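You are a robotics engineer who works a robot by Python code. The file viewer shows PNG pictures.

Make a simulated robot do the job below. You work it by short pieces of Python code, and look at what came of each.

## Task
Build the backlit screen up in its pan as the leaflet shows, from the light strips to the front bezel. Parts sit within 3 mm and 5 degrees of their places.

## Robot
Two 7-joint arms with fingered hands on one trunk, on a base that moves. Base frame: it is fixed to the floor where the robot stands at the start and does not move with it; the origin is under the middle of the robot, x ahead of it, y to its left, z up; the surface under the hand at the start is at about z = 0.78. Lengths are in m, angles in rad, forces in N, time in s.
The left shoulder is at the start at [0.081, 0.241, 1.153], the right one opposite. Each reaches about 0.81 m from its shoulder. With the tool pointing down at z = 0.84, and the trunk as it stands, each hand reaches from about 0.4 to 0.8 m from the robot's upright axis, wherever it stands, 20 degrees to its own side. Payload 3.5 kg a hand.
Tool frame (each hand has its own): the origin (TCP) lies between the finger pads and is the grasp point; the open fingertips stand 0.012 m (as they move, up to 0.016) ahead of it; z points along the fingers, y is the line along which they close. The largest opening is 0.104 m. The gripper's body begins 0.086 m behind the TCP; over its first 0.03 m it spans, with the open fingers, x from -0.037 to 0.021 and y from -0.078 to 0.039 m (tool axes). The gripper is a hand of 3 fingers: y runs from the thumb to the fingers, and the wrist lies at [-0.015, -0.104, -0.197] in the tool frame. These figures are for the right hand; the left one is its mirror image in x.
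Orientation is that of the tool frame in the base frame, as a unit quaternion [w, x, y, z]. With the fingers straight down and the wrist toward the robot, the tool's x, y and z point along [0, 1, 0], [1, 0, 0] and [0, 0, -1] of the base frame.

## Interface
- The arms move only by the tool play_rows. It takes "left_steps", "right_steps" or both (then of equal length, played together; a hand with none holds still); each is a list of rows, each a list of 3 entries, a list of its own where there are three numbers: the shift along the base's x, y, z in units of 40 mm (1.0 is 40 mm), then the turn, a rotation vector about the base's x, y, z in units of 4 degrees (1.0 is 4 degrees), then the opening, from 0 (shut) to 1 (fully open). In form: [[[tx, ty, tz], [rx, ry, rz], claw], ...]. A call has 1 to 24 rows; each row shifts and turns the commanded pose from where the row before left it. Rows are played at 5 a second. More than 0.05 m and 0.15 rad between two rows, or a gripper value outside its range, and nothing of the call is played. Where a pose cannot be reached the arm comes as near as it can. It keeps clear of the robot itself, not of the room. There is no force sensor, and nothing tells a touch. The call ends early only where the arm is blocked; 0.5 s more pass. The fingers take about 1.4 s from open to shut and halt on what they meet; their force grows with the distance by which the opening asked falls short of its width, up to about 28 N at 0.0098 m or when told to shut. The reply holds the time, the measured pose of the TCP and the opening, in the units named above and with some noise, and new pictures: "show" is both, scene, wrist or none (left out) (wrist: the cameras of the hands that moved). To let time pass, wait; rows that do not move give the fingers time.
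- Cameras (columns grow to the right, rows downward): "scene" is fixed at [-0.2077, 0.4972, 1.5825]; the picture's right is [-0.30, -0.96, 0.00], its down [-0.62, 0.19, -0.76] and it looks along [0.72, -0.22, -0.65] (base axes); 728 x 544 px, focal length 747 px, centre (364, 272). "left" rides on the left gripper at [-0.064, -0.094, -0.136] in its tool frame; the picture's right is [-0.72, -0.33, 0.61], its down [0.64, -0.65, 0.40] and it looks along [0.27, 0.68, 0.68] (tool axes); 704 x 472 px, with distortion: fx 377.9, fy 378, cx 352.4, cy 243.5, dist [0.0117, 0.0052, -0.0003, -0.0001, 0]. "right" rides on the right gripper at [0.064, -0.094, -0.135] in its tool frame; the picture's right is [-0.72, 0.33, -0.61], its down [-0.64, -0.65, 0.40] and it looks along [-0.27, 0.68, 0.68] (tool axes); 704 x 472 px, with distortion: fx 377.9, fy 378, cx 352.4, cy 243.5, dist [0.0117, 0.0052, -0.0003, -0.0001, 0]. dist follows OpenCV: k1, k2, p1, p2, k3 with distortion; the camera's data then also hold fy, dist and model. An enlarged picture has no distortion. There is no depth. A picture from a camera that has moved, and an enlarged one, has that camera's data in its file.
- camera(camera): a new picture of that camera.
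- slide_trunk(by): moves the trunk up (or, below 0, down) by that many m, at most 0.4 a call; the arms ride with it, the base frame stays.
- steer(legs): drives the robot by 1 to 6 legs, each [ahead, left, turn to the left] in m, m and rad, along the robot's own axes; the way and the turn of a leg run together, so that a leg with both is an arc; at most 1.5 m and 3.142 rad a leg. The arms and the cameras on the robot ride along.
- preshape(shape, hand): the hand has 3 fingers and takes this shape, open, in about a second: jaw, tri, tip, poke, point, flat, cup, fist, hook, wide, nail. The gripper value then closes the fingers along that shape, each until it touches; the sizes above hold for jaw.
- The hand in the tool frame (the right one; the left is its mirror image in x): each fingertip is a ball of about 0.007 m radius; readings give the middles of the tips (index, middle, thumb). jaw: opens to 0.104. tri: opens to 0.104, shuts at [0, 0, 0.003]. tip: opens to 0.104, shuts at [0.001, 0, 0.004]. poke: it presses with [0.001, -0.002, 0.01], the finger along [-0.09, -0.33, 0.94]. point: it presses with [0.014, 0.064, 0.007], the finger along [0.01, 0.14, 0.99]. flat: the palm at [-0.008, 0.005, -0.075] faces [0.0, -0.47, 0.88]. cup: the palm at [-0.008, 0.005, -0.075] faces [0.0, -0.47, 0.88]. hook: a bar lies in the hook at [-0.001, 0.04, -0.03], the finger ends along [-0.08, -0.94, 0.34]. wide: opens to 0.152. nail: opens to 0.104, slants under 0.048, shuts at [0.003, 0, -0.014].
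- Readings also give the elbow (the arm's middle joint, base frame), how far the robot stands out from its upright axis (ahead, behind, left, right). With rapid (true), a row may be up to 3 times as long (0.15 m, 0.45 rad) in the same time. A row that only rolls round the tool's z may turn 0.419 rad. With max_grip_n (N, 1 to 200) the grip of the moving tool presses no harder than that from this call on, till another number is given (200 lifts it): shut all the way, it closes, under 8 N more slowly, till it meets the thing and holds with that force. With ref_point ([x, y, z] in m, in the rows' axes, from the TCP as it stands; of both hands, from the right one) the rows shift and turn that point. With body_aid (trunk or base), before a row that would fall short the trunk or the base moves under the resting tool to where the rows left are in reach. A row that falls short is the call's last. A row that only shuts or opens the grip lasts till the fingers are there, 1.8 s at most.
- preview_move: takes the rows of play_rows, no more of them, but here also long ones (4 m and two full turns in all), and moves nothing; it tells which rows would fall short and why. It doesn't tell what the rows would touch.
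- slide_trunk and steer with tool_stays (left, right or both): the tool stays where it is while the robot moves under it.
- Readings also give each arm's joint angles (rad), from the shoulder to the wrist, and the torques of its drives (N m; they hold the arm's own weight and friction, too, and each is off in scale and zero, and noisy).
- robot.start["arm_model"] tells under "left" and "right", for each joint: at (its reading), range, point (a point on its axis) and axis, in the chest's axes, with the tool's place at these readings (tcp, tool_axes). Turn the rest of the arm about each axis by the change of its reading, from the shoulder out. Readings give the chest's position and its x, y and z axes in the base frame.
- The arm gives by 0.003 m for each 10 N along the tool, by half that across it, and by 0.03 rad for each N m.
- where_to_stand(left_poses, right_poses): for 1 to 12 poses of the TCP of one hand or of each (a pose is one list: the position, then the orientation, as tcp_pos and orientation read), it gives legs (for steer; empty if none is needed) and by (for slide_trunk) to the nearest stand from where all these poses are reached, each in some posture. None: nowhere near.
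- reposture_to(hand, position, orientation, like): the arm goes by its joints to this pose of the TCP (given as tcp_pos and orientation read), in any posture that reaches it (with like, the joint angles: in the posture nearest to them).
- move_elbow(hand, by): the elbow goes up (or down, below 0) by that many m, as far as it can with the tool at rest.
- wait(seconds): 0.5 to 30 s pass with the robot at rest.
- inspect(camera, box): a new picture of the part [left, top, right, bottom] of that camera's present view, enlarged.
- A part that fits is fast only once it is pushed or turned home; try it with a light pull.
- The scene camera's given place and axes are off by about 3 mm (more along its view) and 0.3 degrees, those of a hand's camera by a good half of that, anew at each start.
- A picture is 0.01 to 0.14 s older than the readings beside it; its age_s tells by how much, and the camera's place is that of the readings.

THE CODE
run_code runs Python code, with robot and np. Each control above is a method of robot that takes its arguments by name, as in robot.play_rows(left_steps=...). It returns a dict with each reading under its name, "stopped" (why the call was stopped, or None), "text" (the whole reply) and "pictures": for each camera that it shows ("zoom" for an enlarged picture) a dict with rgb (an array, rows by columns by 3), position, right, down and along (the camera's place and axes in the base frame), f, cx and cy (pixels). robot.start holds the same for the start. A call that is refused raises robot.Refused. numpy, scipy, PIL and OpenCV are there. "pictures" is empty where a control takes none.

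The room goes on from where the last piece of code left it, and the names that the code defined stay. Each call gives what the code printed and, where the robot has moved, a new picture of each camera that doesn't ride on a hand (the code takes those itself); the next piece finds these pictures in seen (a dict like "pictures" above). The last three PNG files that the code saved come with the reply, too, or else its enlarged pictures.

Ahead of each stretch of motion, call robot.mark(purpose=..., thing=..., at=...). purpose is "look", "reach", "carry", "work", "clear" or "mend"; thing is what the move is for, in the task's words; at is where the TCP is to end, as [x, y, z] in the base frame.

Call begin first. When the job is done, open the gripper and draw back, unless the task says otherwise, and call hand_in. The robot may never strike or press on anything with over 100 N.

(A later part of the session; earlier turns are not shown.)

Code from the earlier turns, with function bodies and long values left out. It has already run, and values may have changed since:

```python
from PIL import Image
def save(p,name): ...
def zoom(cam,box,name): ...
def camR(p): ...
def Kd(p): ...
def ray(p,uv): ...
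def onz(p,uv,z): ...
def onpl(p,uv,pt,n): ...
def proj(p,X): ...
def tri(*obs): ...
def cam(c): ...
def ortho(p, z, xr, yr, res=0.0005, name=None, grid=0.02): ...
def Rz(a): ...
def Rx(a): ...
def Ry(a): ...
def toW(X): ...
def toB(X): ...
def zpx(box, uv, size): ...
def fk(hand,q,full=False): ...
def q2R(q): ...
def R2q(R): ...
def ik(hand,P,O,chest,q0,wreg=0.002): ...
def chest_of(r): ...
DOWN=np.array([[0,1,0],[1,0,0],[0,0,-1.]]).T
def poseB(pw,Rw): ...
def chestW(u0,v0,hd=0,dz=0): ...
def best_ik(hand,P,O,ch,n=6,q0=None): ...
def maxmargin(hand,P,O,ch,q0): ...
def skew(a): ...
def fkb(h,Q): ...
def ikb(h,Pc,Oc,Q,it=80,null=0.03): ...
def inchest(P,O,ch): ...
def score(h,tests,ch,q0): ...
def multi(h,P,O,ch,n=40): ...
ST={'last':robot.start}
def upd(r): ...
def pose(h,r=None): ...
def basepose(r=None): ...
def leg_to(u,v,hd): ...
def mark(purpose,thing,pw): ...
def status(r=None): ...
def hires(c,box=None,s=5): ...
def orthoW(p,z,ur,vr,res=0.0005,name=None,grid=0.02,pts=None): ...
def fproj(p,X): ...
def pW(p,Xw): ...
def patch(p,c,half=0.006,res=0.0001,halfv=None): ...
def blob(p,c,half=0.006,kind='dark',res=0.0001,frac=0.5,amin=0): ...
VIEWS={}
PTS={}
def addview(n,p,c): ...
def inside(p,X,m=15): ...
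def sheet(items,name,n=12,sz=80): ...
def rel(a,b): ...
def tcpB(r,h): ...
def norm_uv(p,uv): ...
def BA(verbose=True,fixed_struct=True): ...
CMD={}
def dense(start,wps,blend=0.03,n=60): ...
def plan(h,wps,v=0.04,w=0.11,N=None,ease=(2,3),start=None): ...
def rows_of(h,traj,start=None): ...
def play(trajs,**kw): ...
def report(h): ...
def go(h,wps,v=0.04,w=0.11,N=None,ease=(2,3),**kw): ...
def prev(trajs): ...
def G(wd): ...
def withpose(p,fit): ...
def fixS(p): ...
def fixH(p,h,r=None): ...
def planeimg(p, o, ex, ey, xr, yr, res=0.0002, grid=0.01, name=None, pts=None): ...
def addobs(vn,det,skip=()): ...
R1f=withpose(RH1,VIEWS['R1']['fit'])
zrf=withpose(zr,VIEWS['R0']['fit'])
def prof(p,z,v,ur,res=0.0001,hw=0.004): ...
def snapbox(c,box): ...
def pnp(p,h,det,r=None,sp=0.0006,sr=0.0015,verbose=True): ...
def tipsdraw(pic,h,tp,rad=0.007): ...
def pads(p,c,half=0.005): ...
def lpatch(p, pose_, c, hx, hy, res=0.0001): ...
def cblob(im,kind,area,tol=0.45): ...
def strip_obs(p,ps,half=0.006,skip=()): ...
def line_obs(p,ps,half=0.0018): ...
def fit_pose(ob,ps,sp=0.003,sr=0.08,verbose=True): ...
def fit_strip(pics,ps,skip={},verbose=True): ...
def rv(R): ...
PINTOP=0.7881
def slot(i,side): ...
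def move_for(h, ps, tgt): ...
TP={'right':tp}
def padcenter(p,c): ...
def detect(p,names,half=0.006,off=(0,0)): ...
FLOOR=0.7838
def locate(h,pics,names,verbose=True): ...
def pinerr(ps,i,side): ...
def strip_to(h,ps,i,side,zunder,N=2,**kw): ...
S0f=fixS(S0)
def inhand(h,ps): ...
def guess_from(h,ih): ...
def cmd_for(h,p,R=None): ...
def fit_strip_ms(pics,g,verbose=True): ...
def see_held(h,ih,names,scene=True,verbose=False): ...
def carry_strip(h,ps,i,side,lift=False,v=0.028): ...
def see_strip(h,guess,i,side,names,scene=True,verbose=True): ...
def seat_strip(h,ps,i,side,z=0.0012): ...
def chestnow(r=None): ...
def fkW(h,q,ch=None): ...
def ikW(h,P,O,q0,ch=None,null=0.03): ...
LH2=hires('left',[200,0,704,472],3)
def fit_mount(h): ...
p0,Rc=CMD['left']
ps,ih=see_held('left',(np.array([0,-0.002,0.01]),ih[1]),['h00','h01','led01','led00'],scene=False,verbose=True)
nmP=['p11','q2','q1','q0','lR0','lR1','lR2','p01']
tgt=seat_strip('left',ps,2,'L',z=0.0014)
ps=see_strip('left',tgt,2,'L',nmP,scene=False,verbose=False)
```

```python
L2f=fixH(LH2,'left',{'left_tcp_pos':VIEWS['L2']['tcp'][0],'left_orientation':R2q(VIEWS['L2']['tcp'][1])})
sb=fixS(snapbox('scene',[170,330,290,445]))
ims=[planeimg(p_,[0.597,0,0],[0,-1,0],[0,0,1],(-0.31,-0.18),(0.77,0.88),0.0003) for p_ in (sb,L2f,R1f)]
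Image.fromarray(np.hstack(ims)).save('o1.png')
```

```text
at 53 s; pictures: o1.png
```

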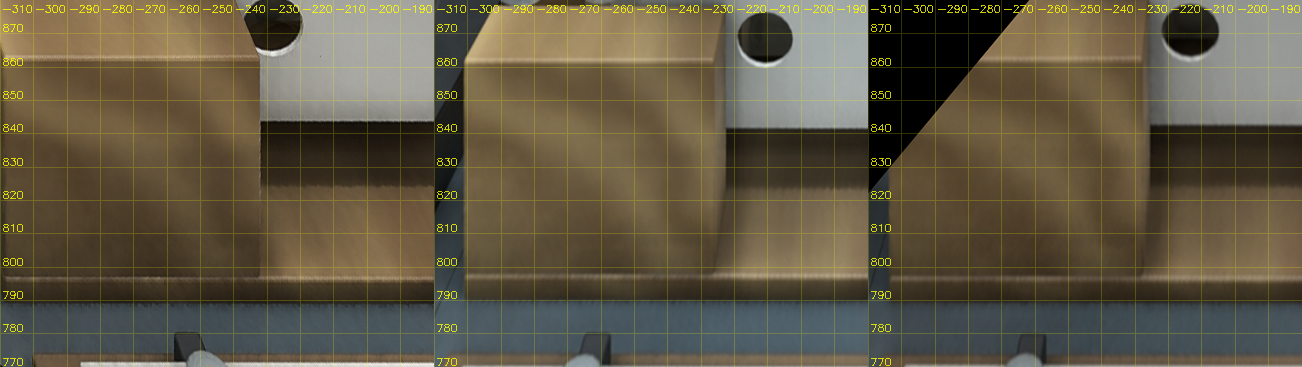

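```python
p0,Rc=CMD['left']
mark('clear','light strip',[0.41,0.171,0.84])
r=play({'left':[(p0,Rc,G(0.015))]})
mark('reach','light strip',[0.573,0.203,0.8015])
LEAN5=Ry(np.radians(-4.5))@DOWN
tgt=np.array([0.571,0.2018,0.813])
r=go('left',[([p0[0],p0[1],0.845],Rc,G(0.015),0.02),([tgt[0]-0.012,tgt[1],0.845],LEAN5,G(0.019),0.02),(tgt,LEAN5,G(0.019))],v=0.035)
raw=snapbox('left',[244,100,704,410]); pic=fixH(raw,'left'); TP['left']=tp=pose('left')
q=fit_strip_ms([pic],(np.array([0.573,0.2135,0.7943]),np.eye(3)))
print('strip in hand frame',inhand('left',q)[0], 'rel W',q[0]-tp[0]); print(r['left_fingertips'])
Image.fromarray(tipsdraw(pic,'left',tp)).save('z1.png')
uv=pW(S0f,[0.408,0.12,0.785]); save(snapbox('scene',[uv[0]-90,uv[1]-66,uv[0]+90,uv[1]+66]),'z2.png')
```

```text
left t=53.3 pos [0.4106 0.1705 0.7991] err mm [1.1 0.6 1.4] deg [-0.24 -0.15 -0.15] w 0.0147 q [ 1.4   0.47 -1.68  1.77  0.52 -1.3   1.56]
left t=55.5 pos [0.571  0.2022 0.8126] err mm [ 0.   0.4 -0.4] deg [0.01 0.11 0.04] w 0.0184 q [ 1.46  0.27 -1.6   1.01  0.75 -0.89  1.08]
{'holeL': 0.52, 'holeR': 0.2, 'ledR': 0.1, 'padFR': 0.02, 'padNR': 0.01, 'ln+5-19': 0.0, 'ln+5-25': 0.0, 'ln+5-31': 0.0, 'ln-5-19': 0.06, 'ln-5-25': 0.03, 'ln-5-31': 0.05}
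strip [0.5734 0.212  0.7945] deg [-0.07 -0.43 -0.27]
strip in hand frame [0.0098 0.001  0.0182] rel W [ 0.0023  0.0098 -0.0181]
[[-0.0051, 0.0158, 0.0044], [0.011, 0.0175, 0.0046], [0.0003, -0.0174, 0.0023]]
at 56 s; pictures: scene, z1.png, z2.png
```

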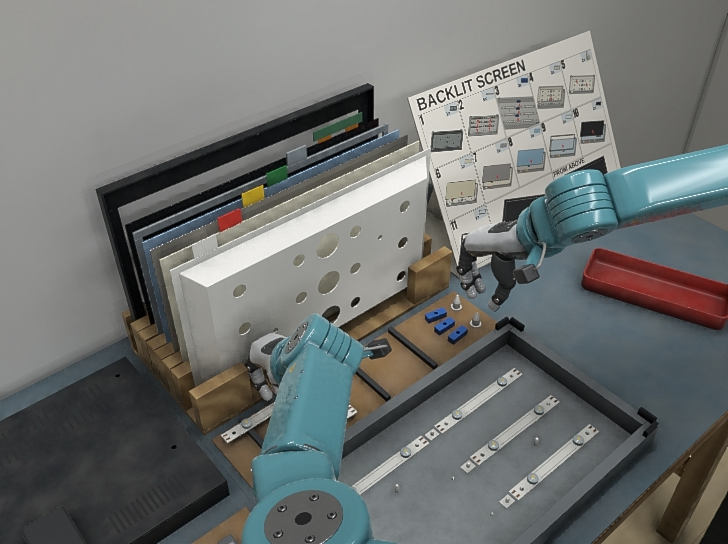

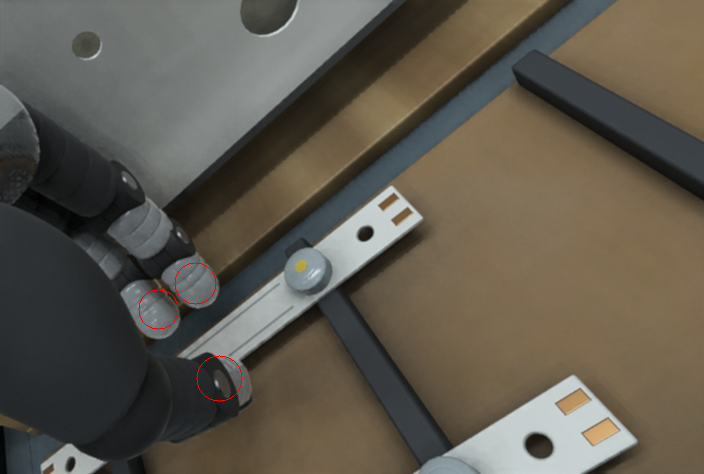

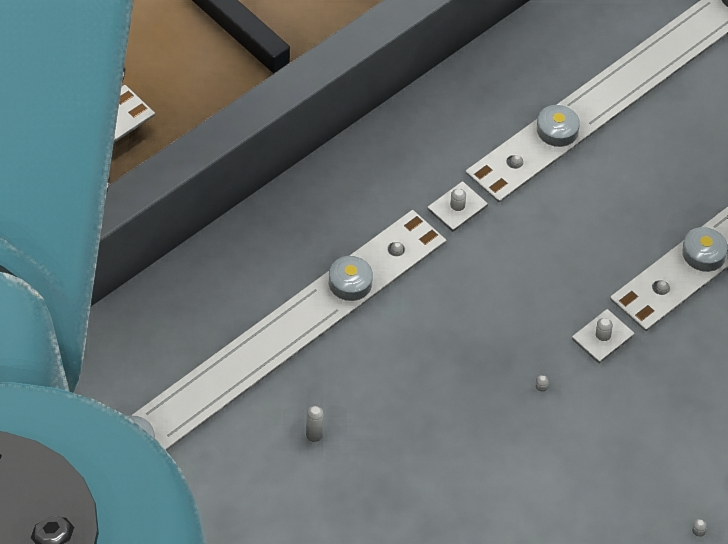

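```python
pc=CMD['left'][0]+[0.0013,0,-0.0113]; Rc=CMD['left'][1]
tr=plan('left',[(pc,Rc,G(0.019))],N=3,ease=(0,2)); tr+=[(pc,Rc,G(0.019)),(pc,Rc,0.0)]
r=play({'left':tr},max_grip_n=10); print(r['left_fingertips'])
ps,ih=see_held('left',(np.array([0.0098,-0.001,0.009]),LEAN5.T),[],scene=False,verbose=True)
```

```text
left t=57.2 pos [0.5721 0.2024 0.8022] err mm [-0.2  0.6  0.5] deg [-0.08  0.05  0.03] w 0.0085 q [ 1.44  0.26 -1.6   0.98  0.74 -0.87  1.07]
[[-0.0068, 0.0093, 0.004], [0.0112, 0.0102, 0.0034], [0.0003, -0.0133, 0.0032]]
{'holeR': 0.16, 'ledR': 0.07, 'padFR': 0.03, 'padNR': 0.06, 'ln+5-25': 0.0, 'ln+5-31': 0.02, 'ln-5-19': 0.01, 'ln-5-25': 0.04, 'ln-5-31': 0.04}
strip [0.5711 0.2123 0.7927] deg [-0.84 -0.72 -2.13]
in hand [ 0.0099 -0.0017  0.0094] [ 3.73 -0.84  2.13] [[-0.0068, 0.0093, 0.004], [0.0112, 0.0102, 0.0034], [0.0003, -0.0133, 0.0032]]
at 57 s; pictures: scene, z1.png
```

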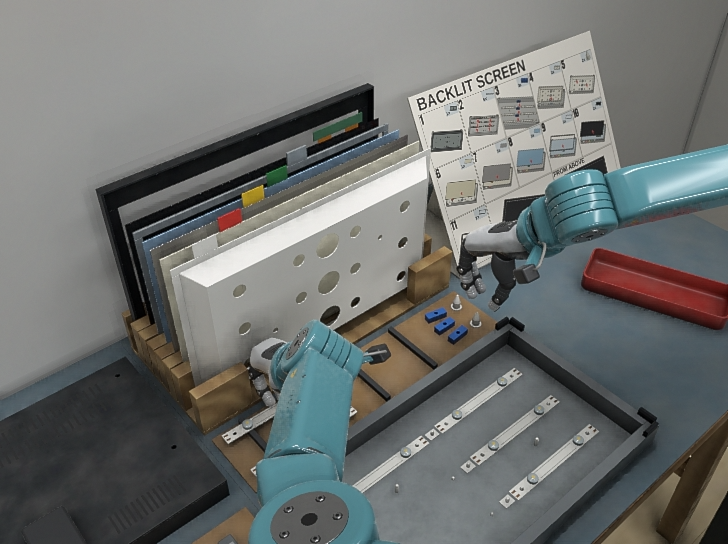

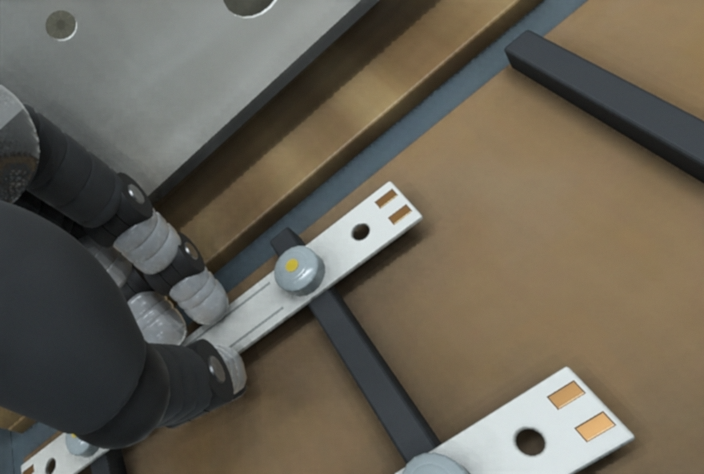

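```python
mark('carry','light strip',[0.345,0.161,0.797])
p0,Rc=CMD['left']
r=go('left',[(p0+[-0.004,0,0.036],Rc,0)],v=0.012,ease=(2,1))
ps,ih=see_held('left',(np.array([0.0099,-0.002,0.01]),LEAN5.T),[],scene=False,verbose=True)
```

```text
left t=58.6 pos [0.5682 0.2035 0.8354] err mm [-0.1  1.7 -2.3] deg [-0.08  0.05  0.03] w 0.0058 q [ 1.49  0.3  -1.57  1.09  0.76 -0.95  1.07]
{'holeL': 0.42, 'padFL': 0.03, 'holeR': 0.17, 'ledR': 0.09, 'padFR': 0.05, 'padNR': 0.02, 'ln+5-19': 0.01, 'ln+5-25': 0.05, 'ln+5-31': 0.01, 'ln-5-19': 0.1, 'ln-5-25': 0.07, 'ln-5-31': 0.04}
strip [0.567  0.214  0.8256] deg [ 0.67 -0.97 -5.46]
in hand [ 0.0105 -0.002   0.0096] [3.48 0.54 5.52] [[-0.0051, 0.0046, 0.0028], [0.0112, 0.0105, 0.0028], [0.0003, -0.0077, 0.0019]]
at 59 s; pictures: scene, z1.png
```

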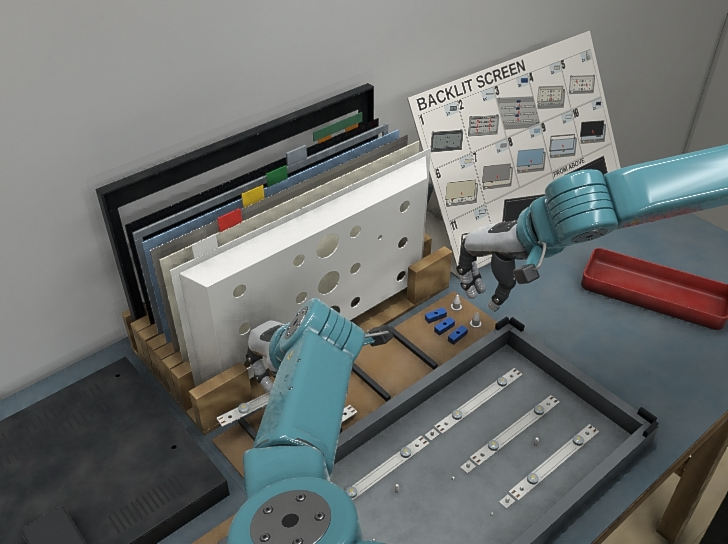

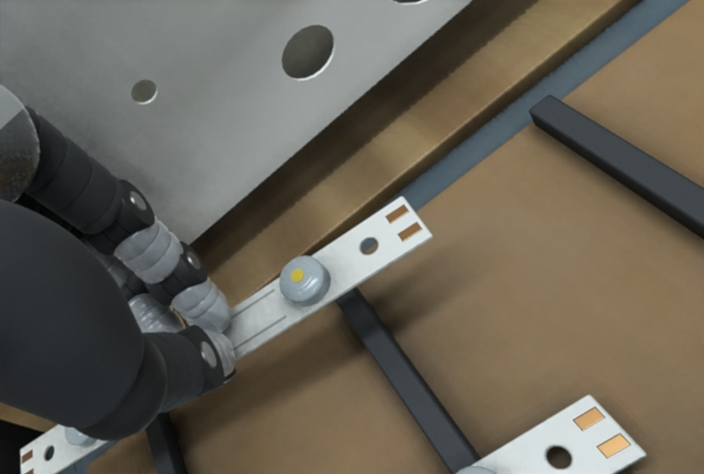

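```python
mark('carry','light strip',[0.28,0.161,0.797])
c,Rs_=slot(0,'L'); pc,Rc=move_for('left',ps,(np.array([c[0],c[1],PINTOP+0.0046]),Rs_))
out=prev({'left':plan('left',[([pc[0]+0.004,pc[1],0.84],Rc,0,0.02),(pc,Rc,0)],v=0.028)})
if 'every row' in out['text']:
    tgt=carry_strip('left',ps,0,'L')
    nmP=['p11','q2','q1','q0','lR0','lR1','lR2']
    ps=see_strip('left',tgt,0,'L',nmP,scene=False)
```

```text
every row is in reach
left fingertips at the last pose, as now bent (base frame): [[0.203, 0.254, 0.802], [0.2, 0.271, 0.802], [0.189, 0.253, 0.802]]
left t=61.9 pos [0.2798 0.1619 0.8049] err mm [-0.8  2.7  0. ] deg [ 0.25  0.1  -0.09] w 0.0058 q [ 1.3   0.46 -1.76  2.21  0.35 -1.74  1.87]
pnp {'p11': 0.19, 'q1': 0.16, 'q0': 0.09, 'lR0': 0.07} 
  tcp [0.2799 0.1619 0.8055] vs reading mm [0.14 0.01 0.59] vs cmd mm [-0.71  2.72  0.62] rot vs cmd deg [ 0.25  0.1  -0.01]
{'holeL': 0.16, 'padFL': 0.05, 'holeR': 0.15, 'ledR': 0.1, 'padFR': 0.04, 'padNR': 0.05, 'ln+5-25': 0.02, 'ln+5-31': 0.02, 'ln-5-19': 0.1, 'ln-5-25': 0.08, 'ln-5-31': 0.06}
strip [0.2775 0.172  0.7956] deg [ 0.46  0.02 -0.31]
  hole over p00 du,dv mm [-0.4   1.01] underside over pin top mm 6.48 over floor 10.74
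  hole over p01 du,dv mm [-0.89  0.98] underside over pin top mm 5.44 over floor 9.7
in hand [ 0.0104 -0.002   0.0097] [3.43 0.66 5.69] [[-0.0051, 0.0046, 0.0028], [0.0112, 0.0105, 0.0028], [0.0003, -0.0077, 0.0019]]
at 62 s; pictures: scene, z1.png
```

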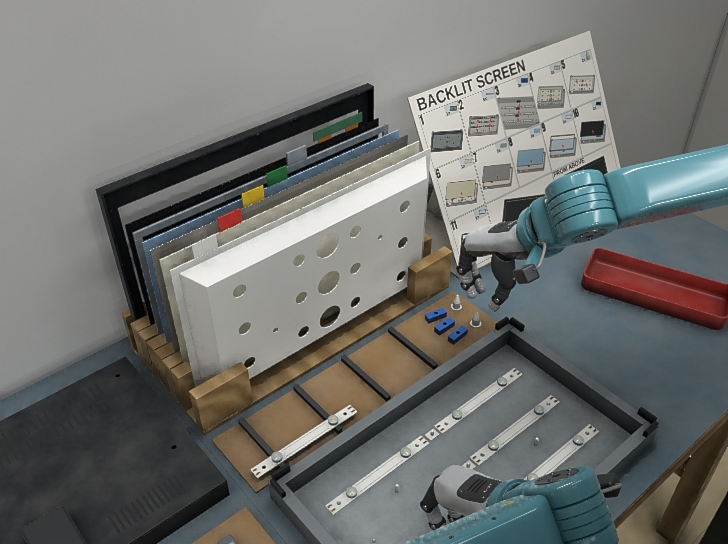

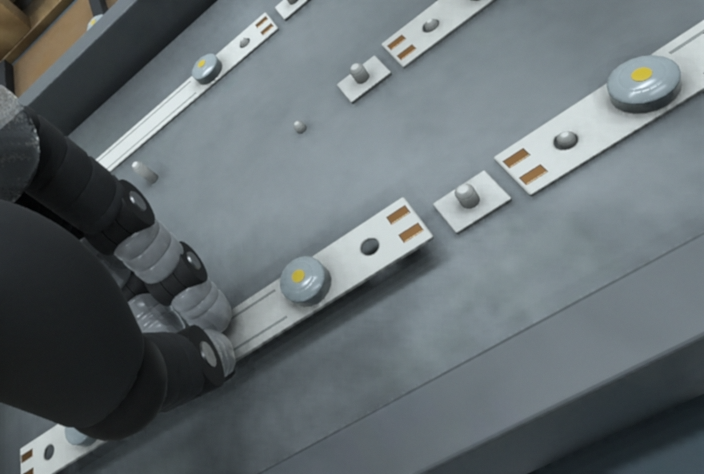

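```python
def seat_strip2(h,ps,i,side,z=0.0012):
    c,Rs_=slot(i,side); t1=(np.array([c[0],c[1],PINTOP+0.0016+0.002]),Rs_); t2=(np.array([c[0],c[1],FLOOR+z+0.0016]),Rs_)
    a=move_for(h,ps,t1); b=move_for(h,ps,t2)
    play({h:[(a[0],a[1],0.),(0.7*a[0]+0.3*b[0],b[1],0.),(0.3*a[0]+0.7*b[0],b[1],0.),(b[0],b[1],0.)]}); return t2
tgt=seat_strip2('left',ps,0,'L')
ps=see_strip('left',tgt,0,'L',nmP,scene=False,verbose=False)
```

```text
left t=63.0 pos [0.2806 0.1587 0.7962] err mm [-0.7  0.4  0.3] deg [0.03 0.06 0.24] w 0.0058 q [ 1.28  0.45 -1.77  2.18  0.33 -1.72  1.88]
  hole over p00 du,dv mm [ 0.8  -0.55] underside over pin top mm -3.43 over floor 0.83
  hole over p01 du,dv mm [ 0.66 -0.58] underside over pin top mm -4.22 over floor 0.05
in hand [ 0.0112 -0.0018  0.0097] [3.99 1.24 6.08] [[-0.0051, 0.0046, 0.0028], [0.0112, 0.0105, 0.0028], [0.0006, -0.0074, 0.0018]]
at 63 s; pictures: scene, z1.png
```

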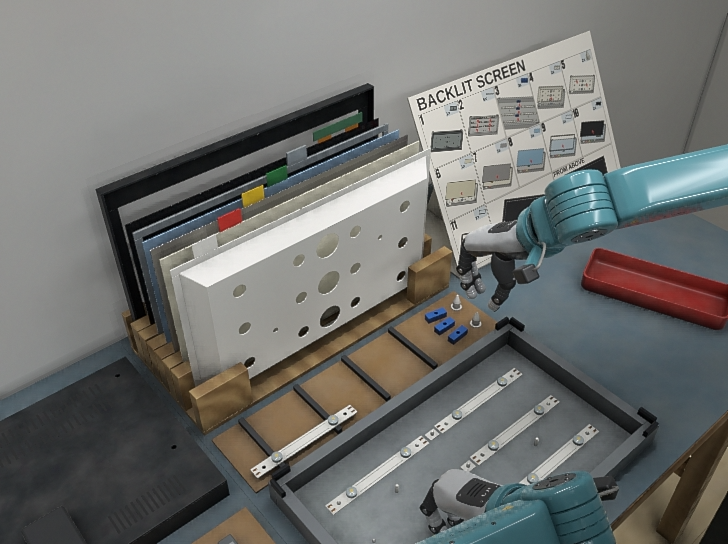

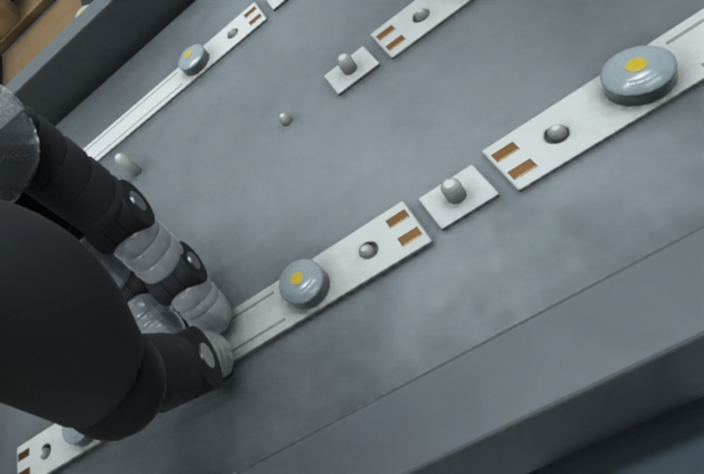

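```python
p0,Rc=CMD['left']
mark('clear','light strip',[0.28,0.16,0.84])
r=play({'left':[(p0+[-0.0005,0.0005,0.001],Rc,G(0.014))]})
mark('reach','light strip',[0.505,0.2135,0.8025])
tgt=np.array([0.505,0.2122,0.813])
r=go('left',[([p0[0],p0[1],0.845],Rc,G(0.014),0.02),([tgt[0],tgt[1],0.85],DOWN,G(0.014),0.015),(tgt,DOWN,G(0.014))],v=0.035)
raw=snapbox('left',[244,100,704,410]); pic=fixH(raw,'left'); TP['left']=tp=pose('left')
q=fit_strip_ms([pic],(np.array([0.504,0.2135,0.7943]),np.eye(3)))
print('rel W',q[0]-tp[0]); print(r['left_fingertips'])
Image.fromarray(tipsdraw(pic,'left',tp)).save('z1.png')
```

```text
left t=63.7 pos [0.2811 0.1577 0.7972] err mm [ 0.3 -1.1  0.3] deg [-0.06 -0.    0.24] w 0.0119 q [ 1.28  0.45 -1.77  2.18  0.33 -1.72  1.88]
left t=66.5 pos [0.5068 0.2128 0.8121] err mm [ 1.8  0.6 -0.9] deg [-0.1  -0.06 -0.06] w 0.013 q [ 1.45  0.44 -1.6   1.38  0.73 -1.05  1.19]
{'padFL': 0.07, 'holeR': 0.15, 'ledR': 0.08, 'padFR': 0.05, 'padNR': 0.04, 'ln+5-19': 0.02, 'ln+5-25': 0.01, 'ln+5-31': 0.01, 'ln-5-19': 0.08, 'ln-5-25': 0.07, 'ln-5-31': 0.06}
strip [0.5046 0.2127 0.7939] deg [ 0.03 -0.46 -0.28]
rel W [-0.0023 -0.0001 -0.0182]
[[-0.0056, 0.0138, 0.0043], [0.0112, 0.0142, 0.0042], [-0.0001, -0.0151, 0.0032]]
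at 67 s; pictures: scene, z1.png
```

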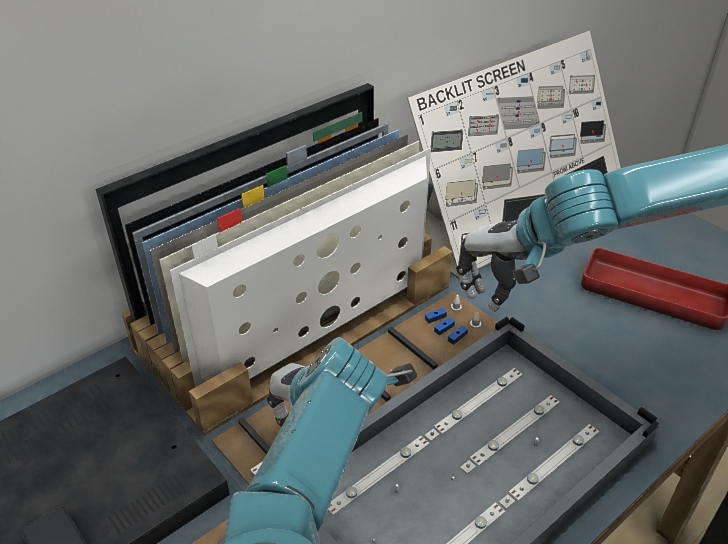

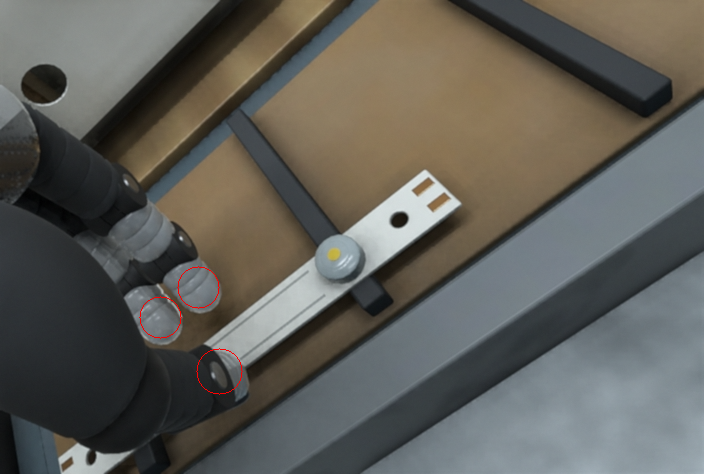

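```python
pc=CMD['left'][0]+[-0.0008,0,-0.0104]; Rc=CMD['left'][1]
tr=plan('left',[(pc,Rc,G(0.014))],N=3,ease=(0,2)); tr+=[(pc,Rc,G(0.014)),(pc,Rc,0.0)]
r=play({'left':tr},max_grip_n=10); print(r['left_fingertips'])
ps,ih=see_held('left',(np.array([0.0,-0.002,0.009]),DOWN.T),[],scene=False,verbose=True)
```

```text
left t=68.5 pos [0.5051 0.2113 0.8048] err mm [ 0.9 -0.9  2.2] deg [-0.13 -0.22 -0.06] w 0.0062 q [ 1.44  0.44 -1.61  1.37  0.71 -1.04  1.2 ]
[[-0.0062, 0.0077, 0.0025], [0.0109, 0.0097, 0.0049], [-0.0007, -0.0062, 0.0014]]
{'holeL': 0.22, 'padFL': 0.05, 'holeR': 0.19, 'ledR': 0.08, 'padFR': 0.05, 'padNR': 0.04, 'ln+5-19': 0.02, 'ln+5-25': 0.01, 'ln+5-31': 0.01, 'ln-5-19': 0.08, 'ln-5-25': 0.07, 'ln-5-31': 0.06}
strip [0.5033 0.2115 0.7951] deg [ 0.06 -0.59  0.75]
in hand [ 0.0002 -0.0019  0.0097] [-0.37  0.19 -0.81] [[-0.0062, 0.0077, 0.0025], [0.0109, 0.0097, 0.0049], [-0.0007, -0.0062, 0.0014]]
at 68 s; pictures: scene, z1.png
```

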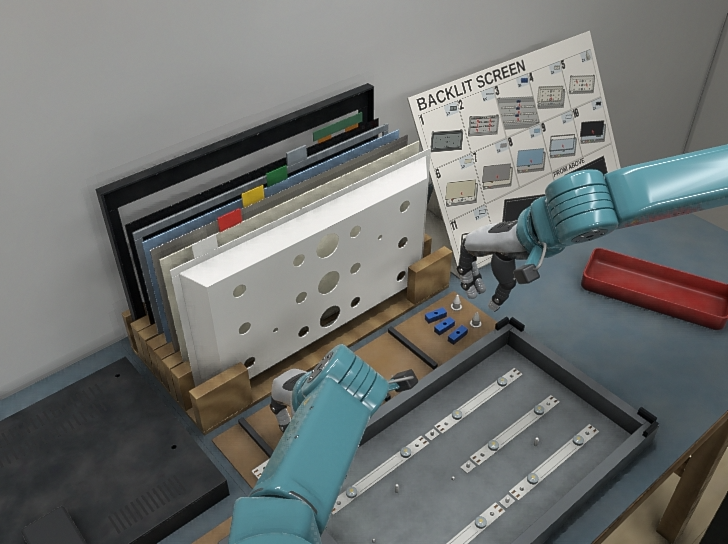

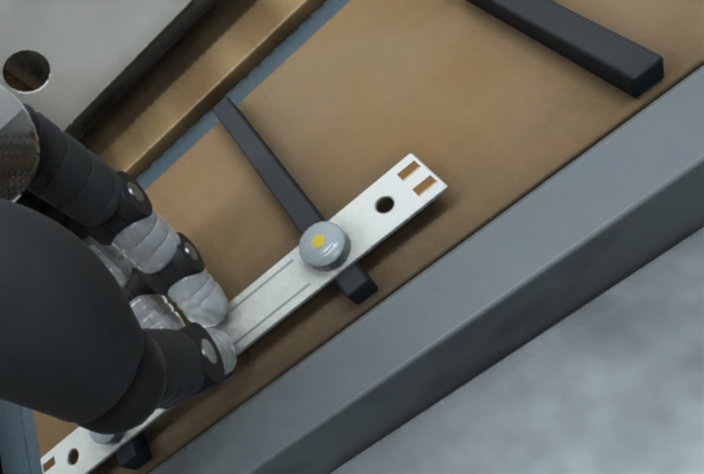

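```python
mark('carry','light strip',[0.345,0.171,0.797])
p0,Rc=CMD['left']
r=go('left',[(p0+[0,0,0.036],Rc,0)],v=0.012,ease=(2,1))
ps,ih=see_held('left',ih,[],scene=False,verbose=True)
```

```text
left t=69.9 pos [0.5036 0.212  0.8383] err mm [-0.6 -0.2 -0.3] deg [-0.13 -0.22 -0.06] w 0.0065 q [ 1.48  0.47 -1.57  1.44  0.76 -1.11  1.18]
{'holeL': 0.25, 'padFL': 0.04, 'holeR': 0.18, 'ledR': 0.08, 'padFR': 0.05, 'padNR': 0.03, 'ln+5-19': 0.02, 'ln+5-25': 0.02, 'ln+5-31': 0.01, 'ln-5-19': 0.06, 'ln-5-25': 0.07, 'ln-5-31': 0.07}
strip [0.5015 0.2119 0.8284] deg [-0.16  1.55 -3.52]
in hand [-0.0001 -0.0021  0.0099] [ 1.78 -0.04  3.46] [[-0.0064, 0.0068, 0.0028], [0.0099, 0.0108, 0.0039], [-0.0007, -0.0062, 0.0014]]
at 70 s; pictures: scene, z1.png
```

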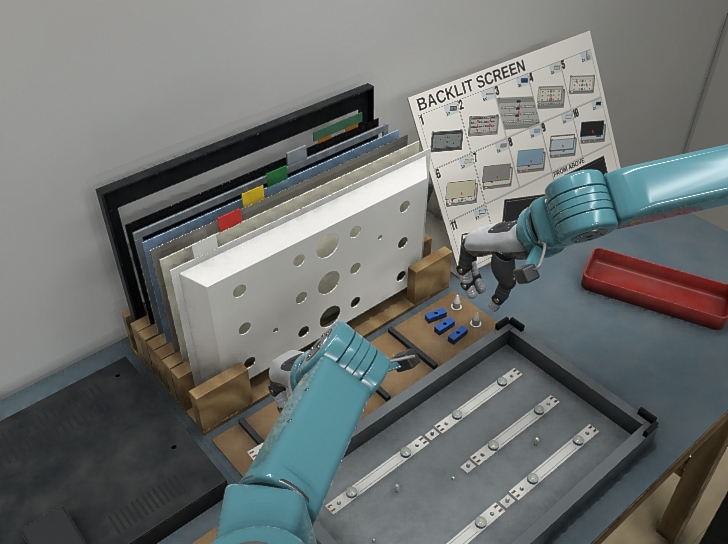

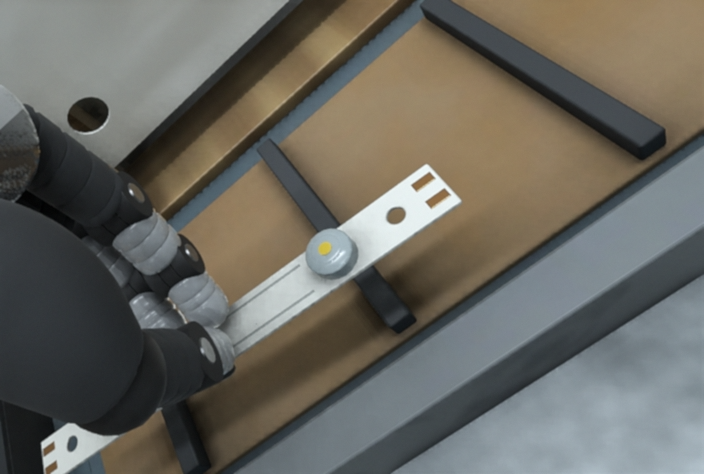

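```python
tgt=carry_strip('left',ps,1,'L')
nmP=['q2','q1','q0','lR0','lR1','lR2']
ps=see_strip('left',tgt,1,'L',nmP,scene=False)
```

```text
left t=72.3 pos [0.3463 0.1729 0.804 ] err mm [0.7 1.6 1.1] deg [ 0.22  0.16 -0.24] w 0.0065 q [ 1.36  0.5  -1.7   2.01  0.46 -1.51  1.69]
pnp {'q2': 0.06, 'q1': 0.08, 'lR1': 0.03} 
  tcp [0.3457 0.1732 0.8035] vs reading mm [-0.56  0.29 -0.53] vs cmd mm [0.15 1.85 0.54] rot vs cmd deg [ 0.24  0.13 -0.19]
{'holeL': 0.23, 'padFL': 0.05, 'holeR': 0.16, 'ledR': 0.09, 'padFR': 0.07, 'padNR': 0.02, 'ln+5-19': 0.03, 'ln+5-25': 0.02, 'ln+5-31': 0.01, 'ln-5-19': 0.06, 'ln-5-25': 0.08, 'ln-5-31': 0.07}
strip [0.3438 0.173  0.7935] deg [ 0.35  0.22 -0.59]
  hole over p10 du,dv mm [1.17 2.12] underside over pin top mm 4.21 over floor 8.47
  hole over p11 du,dv mm [0.06 2.09] underside over pin top mm 3.4 over floor 7.67
in hand [-0.0001 -0.0022  0.0099] [ 1.63 -0.04  3.82] [[-0.0064, 0.0068, 0.0028], [0.0099, 0.0108, 0.0039], [-0.0007, -0.0062, 0.0014]]
at 72 s; pictures: scene, z1.png
```

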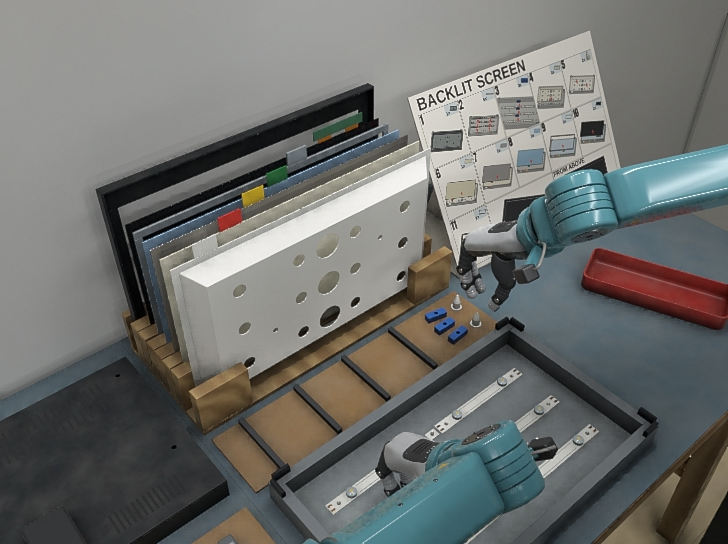

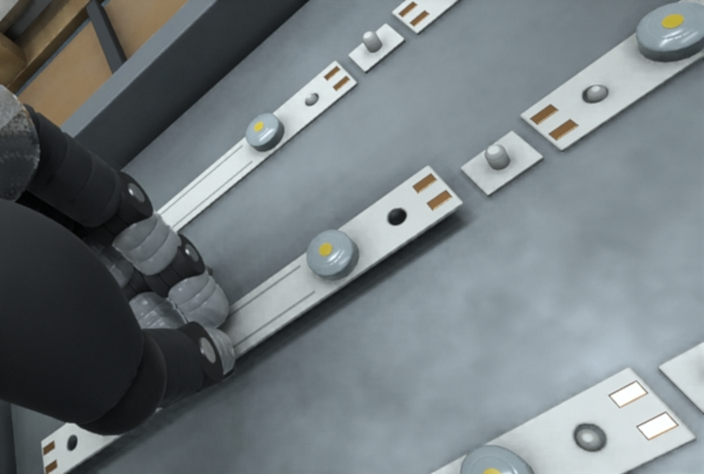

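```python
tgt=strip_to('left',ps,1,'L',PINTOP+0.001,N=2)
ps=see_strip('left',tgt,1,'L',nmP,scene=False,verbose=False)
e=[np.linalg.norm((ps[0]+ps[1]@np.array([0,s_,0])-PTS[n])[:2]) for n,s_ in (('p10',0.065),('p11',-0.065))]
if max(e)<0.0015:
    tgt=seat_strip('left',ps,1,'L')
    ps=see_strip('left',tgt,1,'L',nmP,scene=False,verbose=False)
```

```text
left t=73.0 pos [0.3458 0.1697 0.7998] err mm [ 0.9  0.4 -0.4] deg [ 0.42 -0.01 -0.32] w 0.0065 q [ 1.35  0.49 -1.7   2.    0.44 -1.51  1.7 ]
  hole over p10 du,dv mm [ 0.72 -0.63] underside over pin top mm 0.46 over floor 4.72
  hole over p11 du,dv mm [ 0.78 -0.67] underside over pin top mm 0.17 over floor 4.44
in hand [-0.0001 -0.0022  0.0099] [ 1.67 -0.05  3.83] [[-0.0064, 0.0068, 0.0028], [0.0099, 0.0108, 0.0039], [-0.0007, -0.0062, 0.0014]]
left t=73.9 pos [0.3435 0.1704 0.797 ] err mm [-0.7  0.4  0.2] deg [ 0.15  0.02 -0.14] w 0.0065 q [ 1.34  0.5  -1.7   2.01  0.44 -1.5   1.7 ]
  hole over p10 du,dv mm [-0.54  0.26] underside over pin top mm -3.06 over floor 1.2
  hole over p11 du,dv mm [-0.61  0.23] underside over pin top mm -1.69 over floor 2.58
in hand [-0.0001 -0.0021  0.0099] [ 1.78 -0.44  3.92] [[-0.0064, 0.0068, 0.0028], [0.0099, 0.0108, 0.0039], [-0.0007, -0.0062, 0.0014]]
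at 74 s; pictures: scene, z1.png
```

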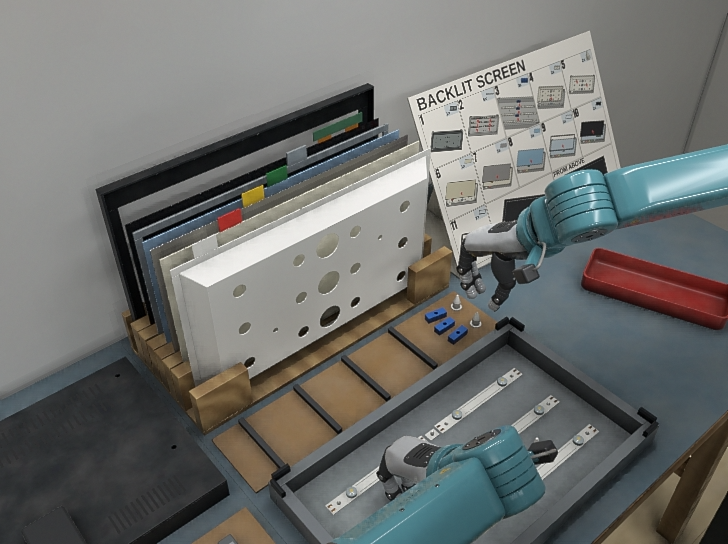

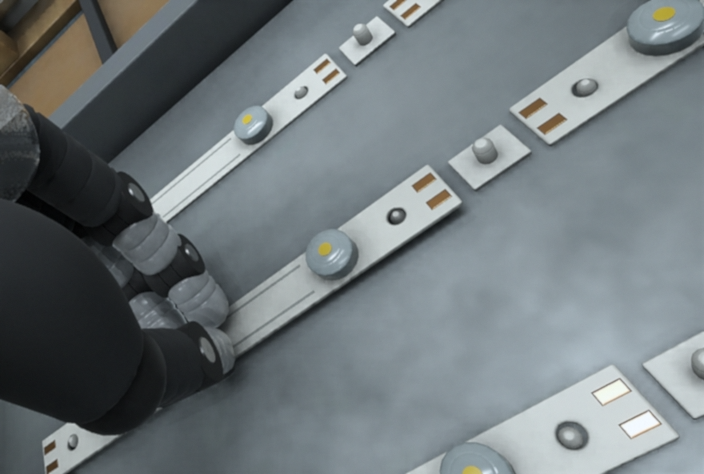

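```python
p0,Rc=CMD['left']
mark('clear','light strip',[0.44,0.32,1.02])
r=play({'left':[(p0+[0.0003,0,-0.0005],Rc,G(0.013))]})
r=go('left',[([p0[0],p0[1],0.86],Rc,G(0.013),0.03),([0.44,0.32,1.02],DOWN,G(0.03))],v=0.042)
SH2=fixS(hires('scene',[310,355,610,544],4))
orthoW(SH2,0.7854,(0.24,0.45),(-0.12,0.28),0.00035,'o1.png',0.05,pts=[PTS['p%d%d'%(i,j)] for i in range(3) for j in range(4)])
zc=fixS(snapbox('scene',[410,280,500,350])); save(zc,'z2.png')
rc=fixH(snapbox('right',[140,230,460,472]),'right'); save(rc,'z1.png')
```

```text
left t=74.8 pos [0.3438 0.1713 0.7972] err mm [-0.7  1.4  0.9] deg [ 0.02  0.21 -0.2 ] w 0.0124 q [ 1.34  0.5  -1.7   2.    0.44 -1.5   1.7 ]
left t=77.1 pos [0.4401 0.3193 1.0194] err mm [ 0.1 -0.7 -0.6] deg [-0.1  -0.06 -0.06] w 0.0279 q [ 1.75  0.89 -1.37  1.88  1.1  -1.41  1.  ]
at 77 s; pictures: scene, o1.png, z2.png, z1.png
```

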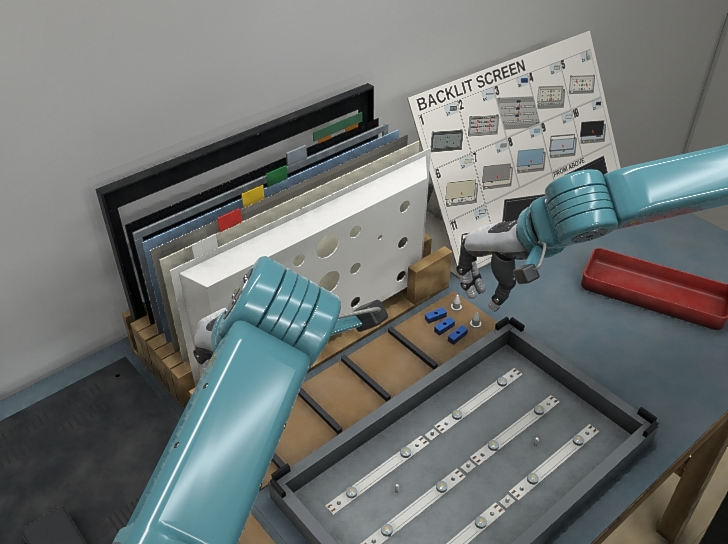

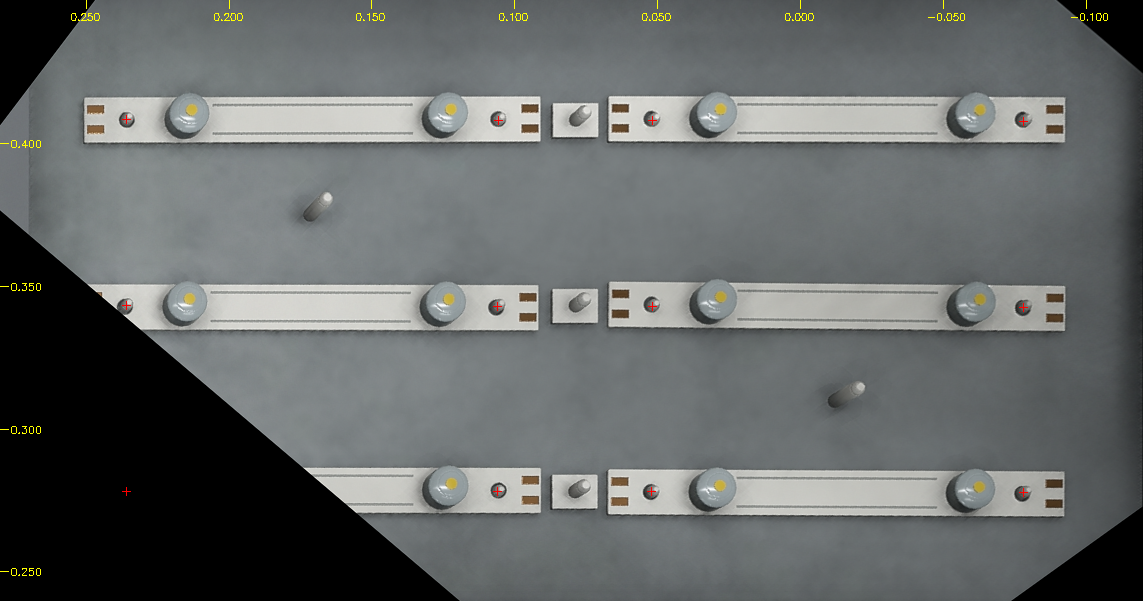

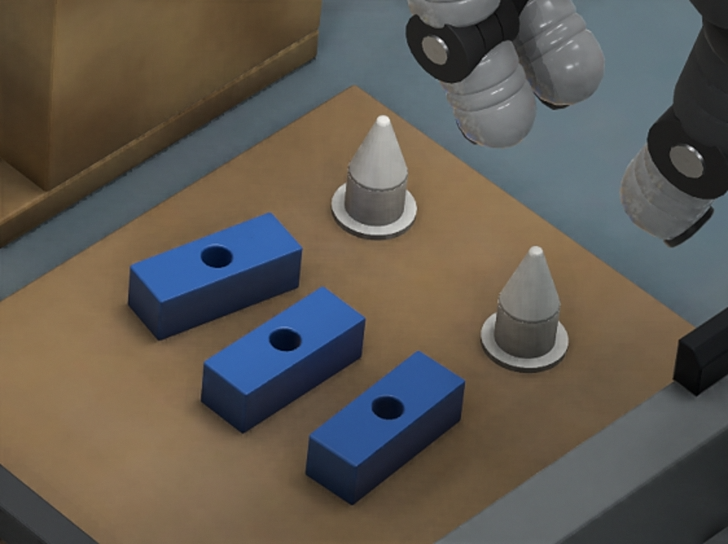

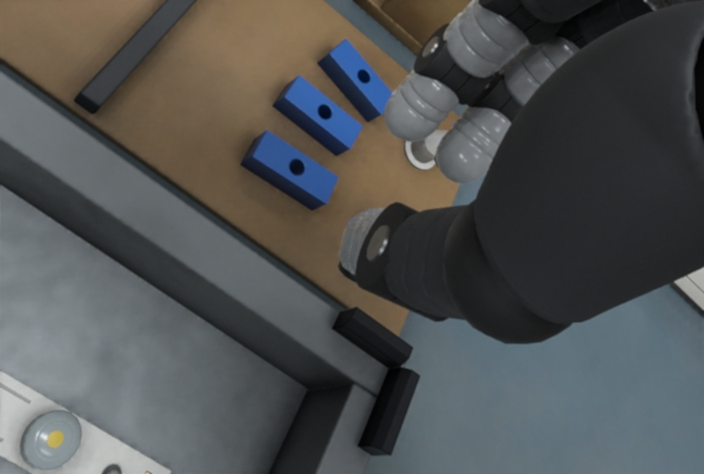

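```python
for i in range(3):
    for side in 'LR':
        c,_=slot(i,side)
        for nm_,s_ in (('i',1),('o',-1)):
            sg=s_*(1 if side=='R' else -1); X=np.array([c[0],c[1]+sg*0.045,0.7922])
            if inside(SH2,X,30):
                b=blob(SH2,X,0.006,'yellow')
                if b and abs(b[1]-0.0037)<0.0003: PTS['l%s%d%s'%(side,i,'' if nm_=='i' else 'o')]=b[0]
print({k:v for k,v in PTS.items() if k[0]=='l' and k[1] in 'LR'})
for nm_,a,b in [('c_far',(216,256),(199,162)),('c_mid',(285,338),(164,208)),('c_near',(388,407),(147,261)),('cone_far',(383,120),(291,183)),('cone_near',(536,250),(254,268))]:
    X,e=tri((zc,a),(zrf,b)); print(nm_,toW(X),e)
for nm_,a,b in [('c_far',(216,256),(363,76)),('c_mid',(285,338),(324,112)),('c_near',(388,407),(297,167))]:
    X,e=tri((zc,a),(rc,b)); print(nm_,toW(X),e)
def vdrop(p,top,uvbottom):
    o,v=ray(p,uvbottom); o,v=toW(o),toW(v); t=((top[:2]-o[:2])@v[:2])/(v[:2]@v[:2]); return o+t*v
ZC=0.7950
for a,b in [((353,467),(352,504)),((244,394),(243,432)),((161,303),(159,340))]:
    top=toW(onz(zc,a,ZC)); print(top,vdrop(zc,top,b))
orthoW(zc,ZC,(0.49,0.58),(-0.13,-0.045),0.00012,'o1.png',0.01);
```

```text
{'lR0': array([0.2779, 0.0325, 0.7922]), 'lR1': array([0.3433, 0.0323, 0.7922]), 'lR2': array([0.4085, 0.0323, 0.7922]), 'lL0': array([0.2785, 0.1257, 0.7922]), 'lR0o': array([ 0.2774, -0.0575,  0.7922]), 'lL1': array([0.3425, 0.1266, 0.7922]), 'lL1o': array([0.3427, 0.2166, 0.7922]), 'lR1o': array([ 0.3425, -0.0578,  0.7922]), 'lL2': array([0.4084, 0.1259, 0.7922]), 'lL2o': array([0.4082, 0.2158, 0.7922]), 'lR2o': array([ 0.4083, -0.0577,  0.7922])}
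c_far [ 0.5633 -0.0797  0.7947] [0.0002 0.0002]
c_mid [ 0.5375 -0.0734  0.7953] [0.0001 0.0001]
c_near [ 0.5121 -0.0755  0.7947] [0.0002 0.0002]
cone_far [ 0.5586 -0.1207  0.8097] [0.0002 0.0002]
cone_near [ 0.5141 -0.1172  0.8087] [0.0001 0.0001]
c_far [ 0.5622 -0.0792  0.7952] [0.0005 0.0005]
c_mid [ 0.5367 -0.0728  0.7958] [0.0005 0.0005]
c_near [ 0.5112 -0.0749  0.7955] [0.0002 0.0002]
[ 0.5048 -0.0588  0.795 ] [ 0.5044 -0.0591  0.7851]
[ 0.532  -0.0568  0.795 ] [ 0.5317 -0.0571  0.7847]
[ 0.5603 -0.0621  0.795 ] [ 0.5602 -0.0622  0.7849]
at 77 s; pictures: o1.png
```

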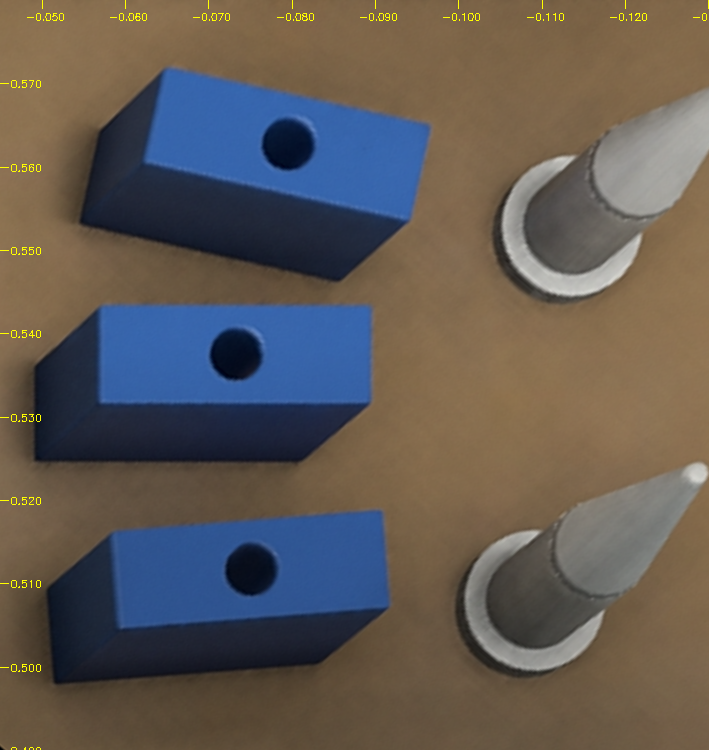

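```python
ZC=0.7948
for n,c in (('bN',[0.5118,-0.0752]),('bM',[0.5376,-0.0733]),('bF',[0.5628,-0.0795])):
    b=blob(zc,[c[0],c[1],ZC],0.005,'darkblue'); PTS[n]=b[0]; print(n,b)
CYAW={'bN':4.7,'bM':0.0,'bF':-12.3}
_detect=detect
def detect(p,names,half=0.006,off=(0,0)):
    out=_detect(p,[n for n in names if n[0]!='b'],half,off)
    for n in names:
        if n[0]=='b' and inside(p,PTS[n]):
            b=blob(p,PTS[n]+[off[0],off[1],0],0.0052,'darkblue')
            if b is not None and abs(b[1]-0.0062)<0.0006: out[n]=b
    return out
tp,pics=locate('right',[snapbox('right',[140,230,460,472])],['bN','bM','bF','lR2o'])
Rg=Rz(np.radians(4.7))@DOWN
mark('reach','connector',[0.511,-0.075,0.798])
pc,Rc=cmd_for('right',[0.5108,-0.0738,0.813],Rg)
r=go('right',[(pc+[0,0,0.025],Rc,G(0.014)),(pc,Rc,G(0.014))],v=0.025)
tp,pics=locate('right',[snapbox('right',[200,200,480,390])],['bN','bM','bF'])
Image.fromarray(tipsdraw(pics[0],'right',tp)).save('z1.png'); print(r['right_fingertips'])
Image.fromarray(tipsdraw(fixS(snapbox('scene',[410,290,500,360])),'right',tp)).save('z2.png')
```

```text
bN (array([ 0.5118, -0.0752,  0.7948]), np.float64(0.006056043682644336))
bM (array([ 0.5376, -0.0734,  0.7948]), np.float64(0.006057094805395052))
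bF (array([ 0.5628, -0.0796,  0.7948]), np.float64(0.006045522403533283))
pnp {'lR2o': 0.03, 'bN': 0.03, 'bM': 0.05, 'bF': 0.05} 
  tcp [ 0.4719 -0.0741  0.8984] vs reading mm [-0.36  0.02  1.36] vs cmd mm [ 1.86  0.94 -1.64] rot vs cmd deg [-0.16  0.01  0.1 ]
right t=79.0 pos [ 0.5092 -0.0733  0.8129] err mm [ 0.2  1.4 -1.7] deg [-0.16 -0.01  0.18] w 0.0129 q [ 1.55  0.55 -1.74  1.38 -2.27  0.87 -2.08]
Traceback (most recent call last):
  File "code74", line 19, in <module>
    tp,pics=locate('right',[snapbox('right',[200,200,480,390])],['bN','bM','bF'])
            ~~~~~~^^^^^^^^^^^^^^^^^^^^^^^^^^^^^^^^^^^^^^^^^^^^^^^^^^^^^^^^^^^^^^^
  File "code37", line 9, in locate
    tp,cf=pnp(pics,h,dets,verbose=verbose and it==1); pics=[withpose(p,cf) for p in pics]
          ~~~^^^^^^^^^^^^^^^^^^^^^^^^^^^^^^^^^^^^^^^
  File "code29", line 13, in pnp
    X=toB(np.array([o[0] for o in obs])); U=np.array([o[1] for o in obs])
  File "code7", line 8, in toB
    def toB(X): return np.asarray(X,float)@RW.T
                       ~~~~~~~~~~~~~~~~~~~^~~~~
ValueError: matmul: Input operand 1 has a mismatch in its core dimension 0, with gufunc signature (n?,k),(k,m?)->(n?,m?) (size 3 is different from 0)
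at 79 s; pictures: scene, 290_zoom.png, 292_zoom.png
```

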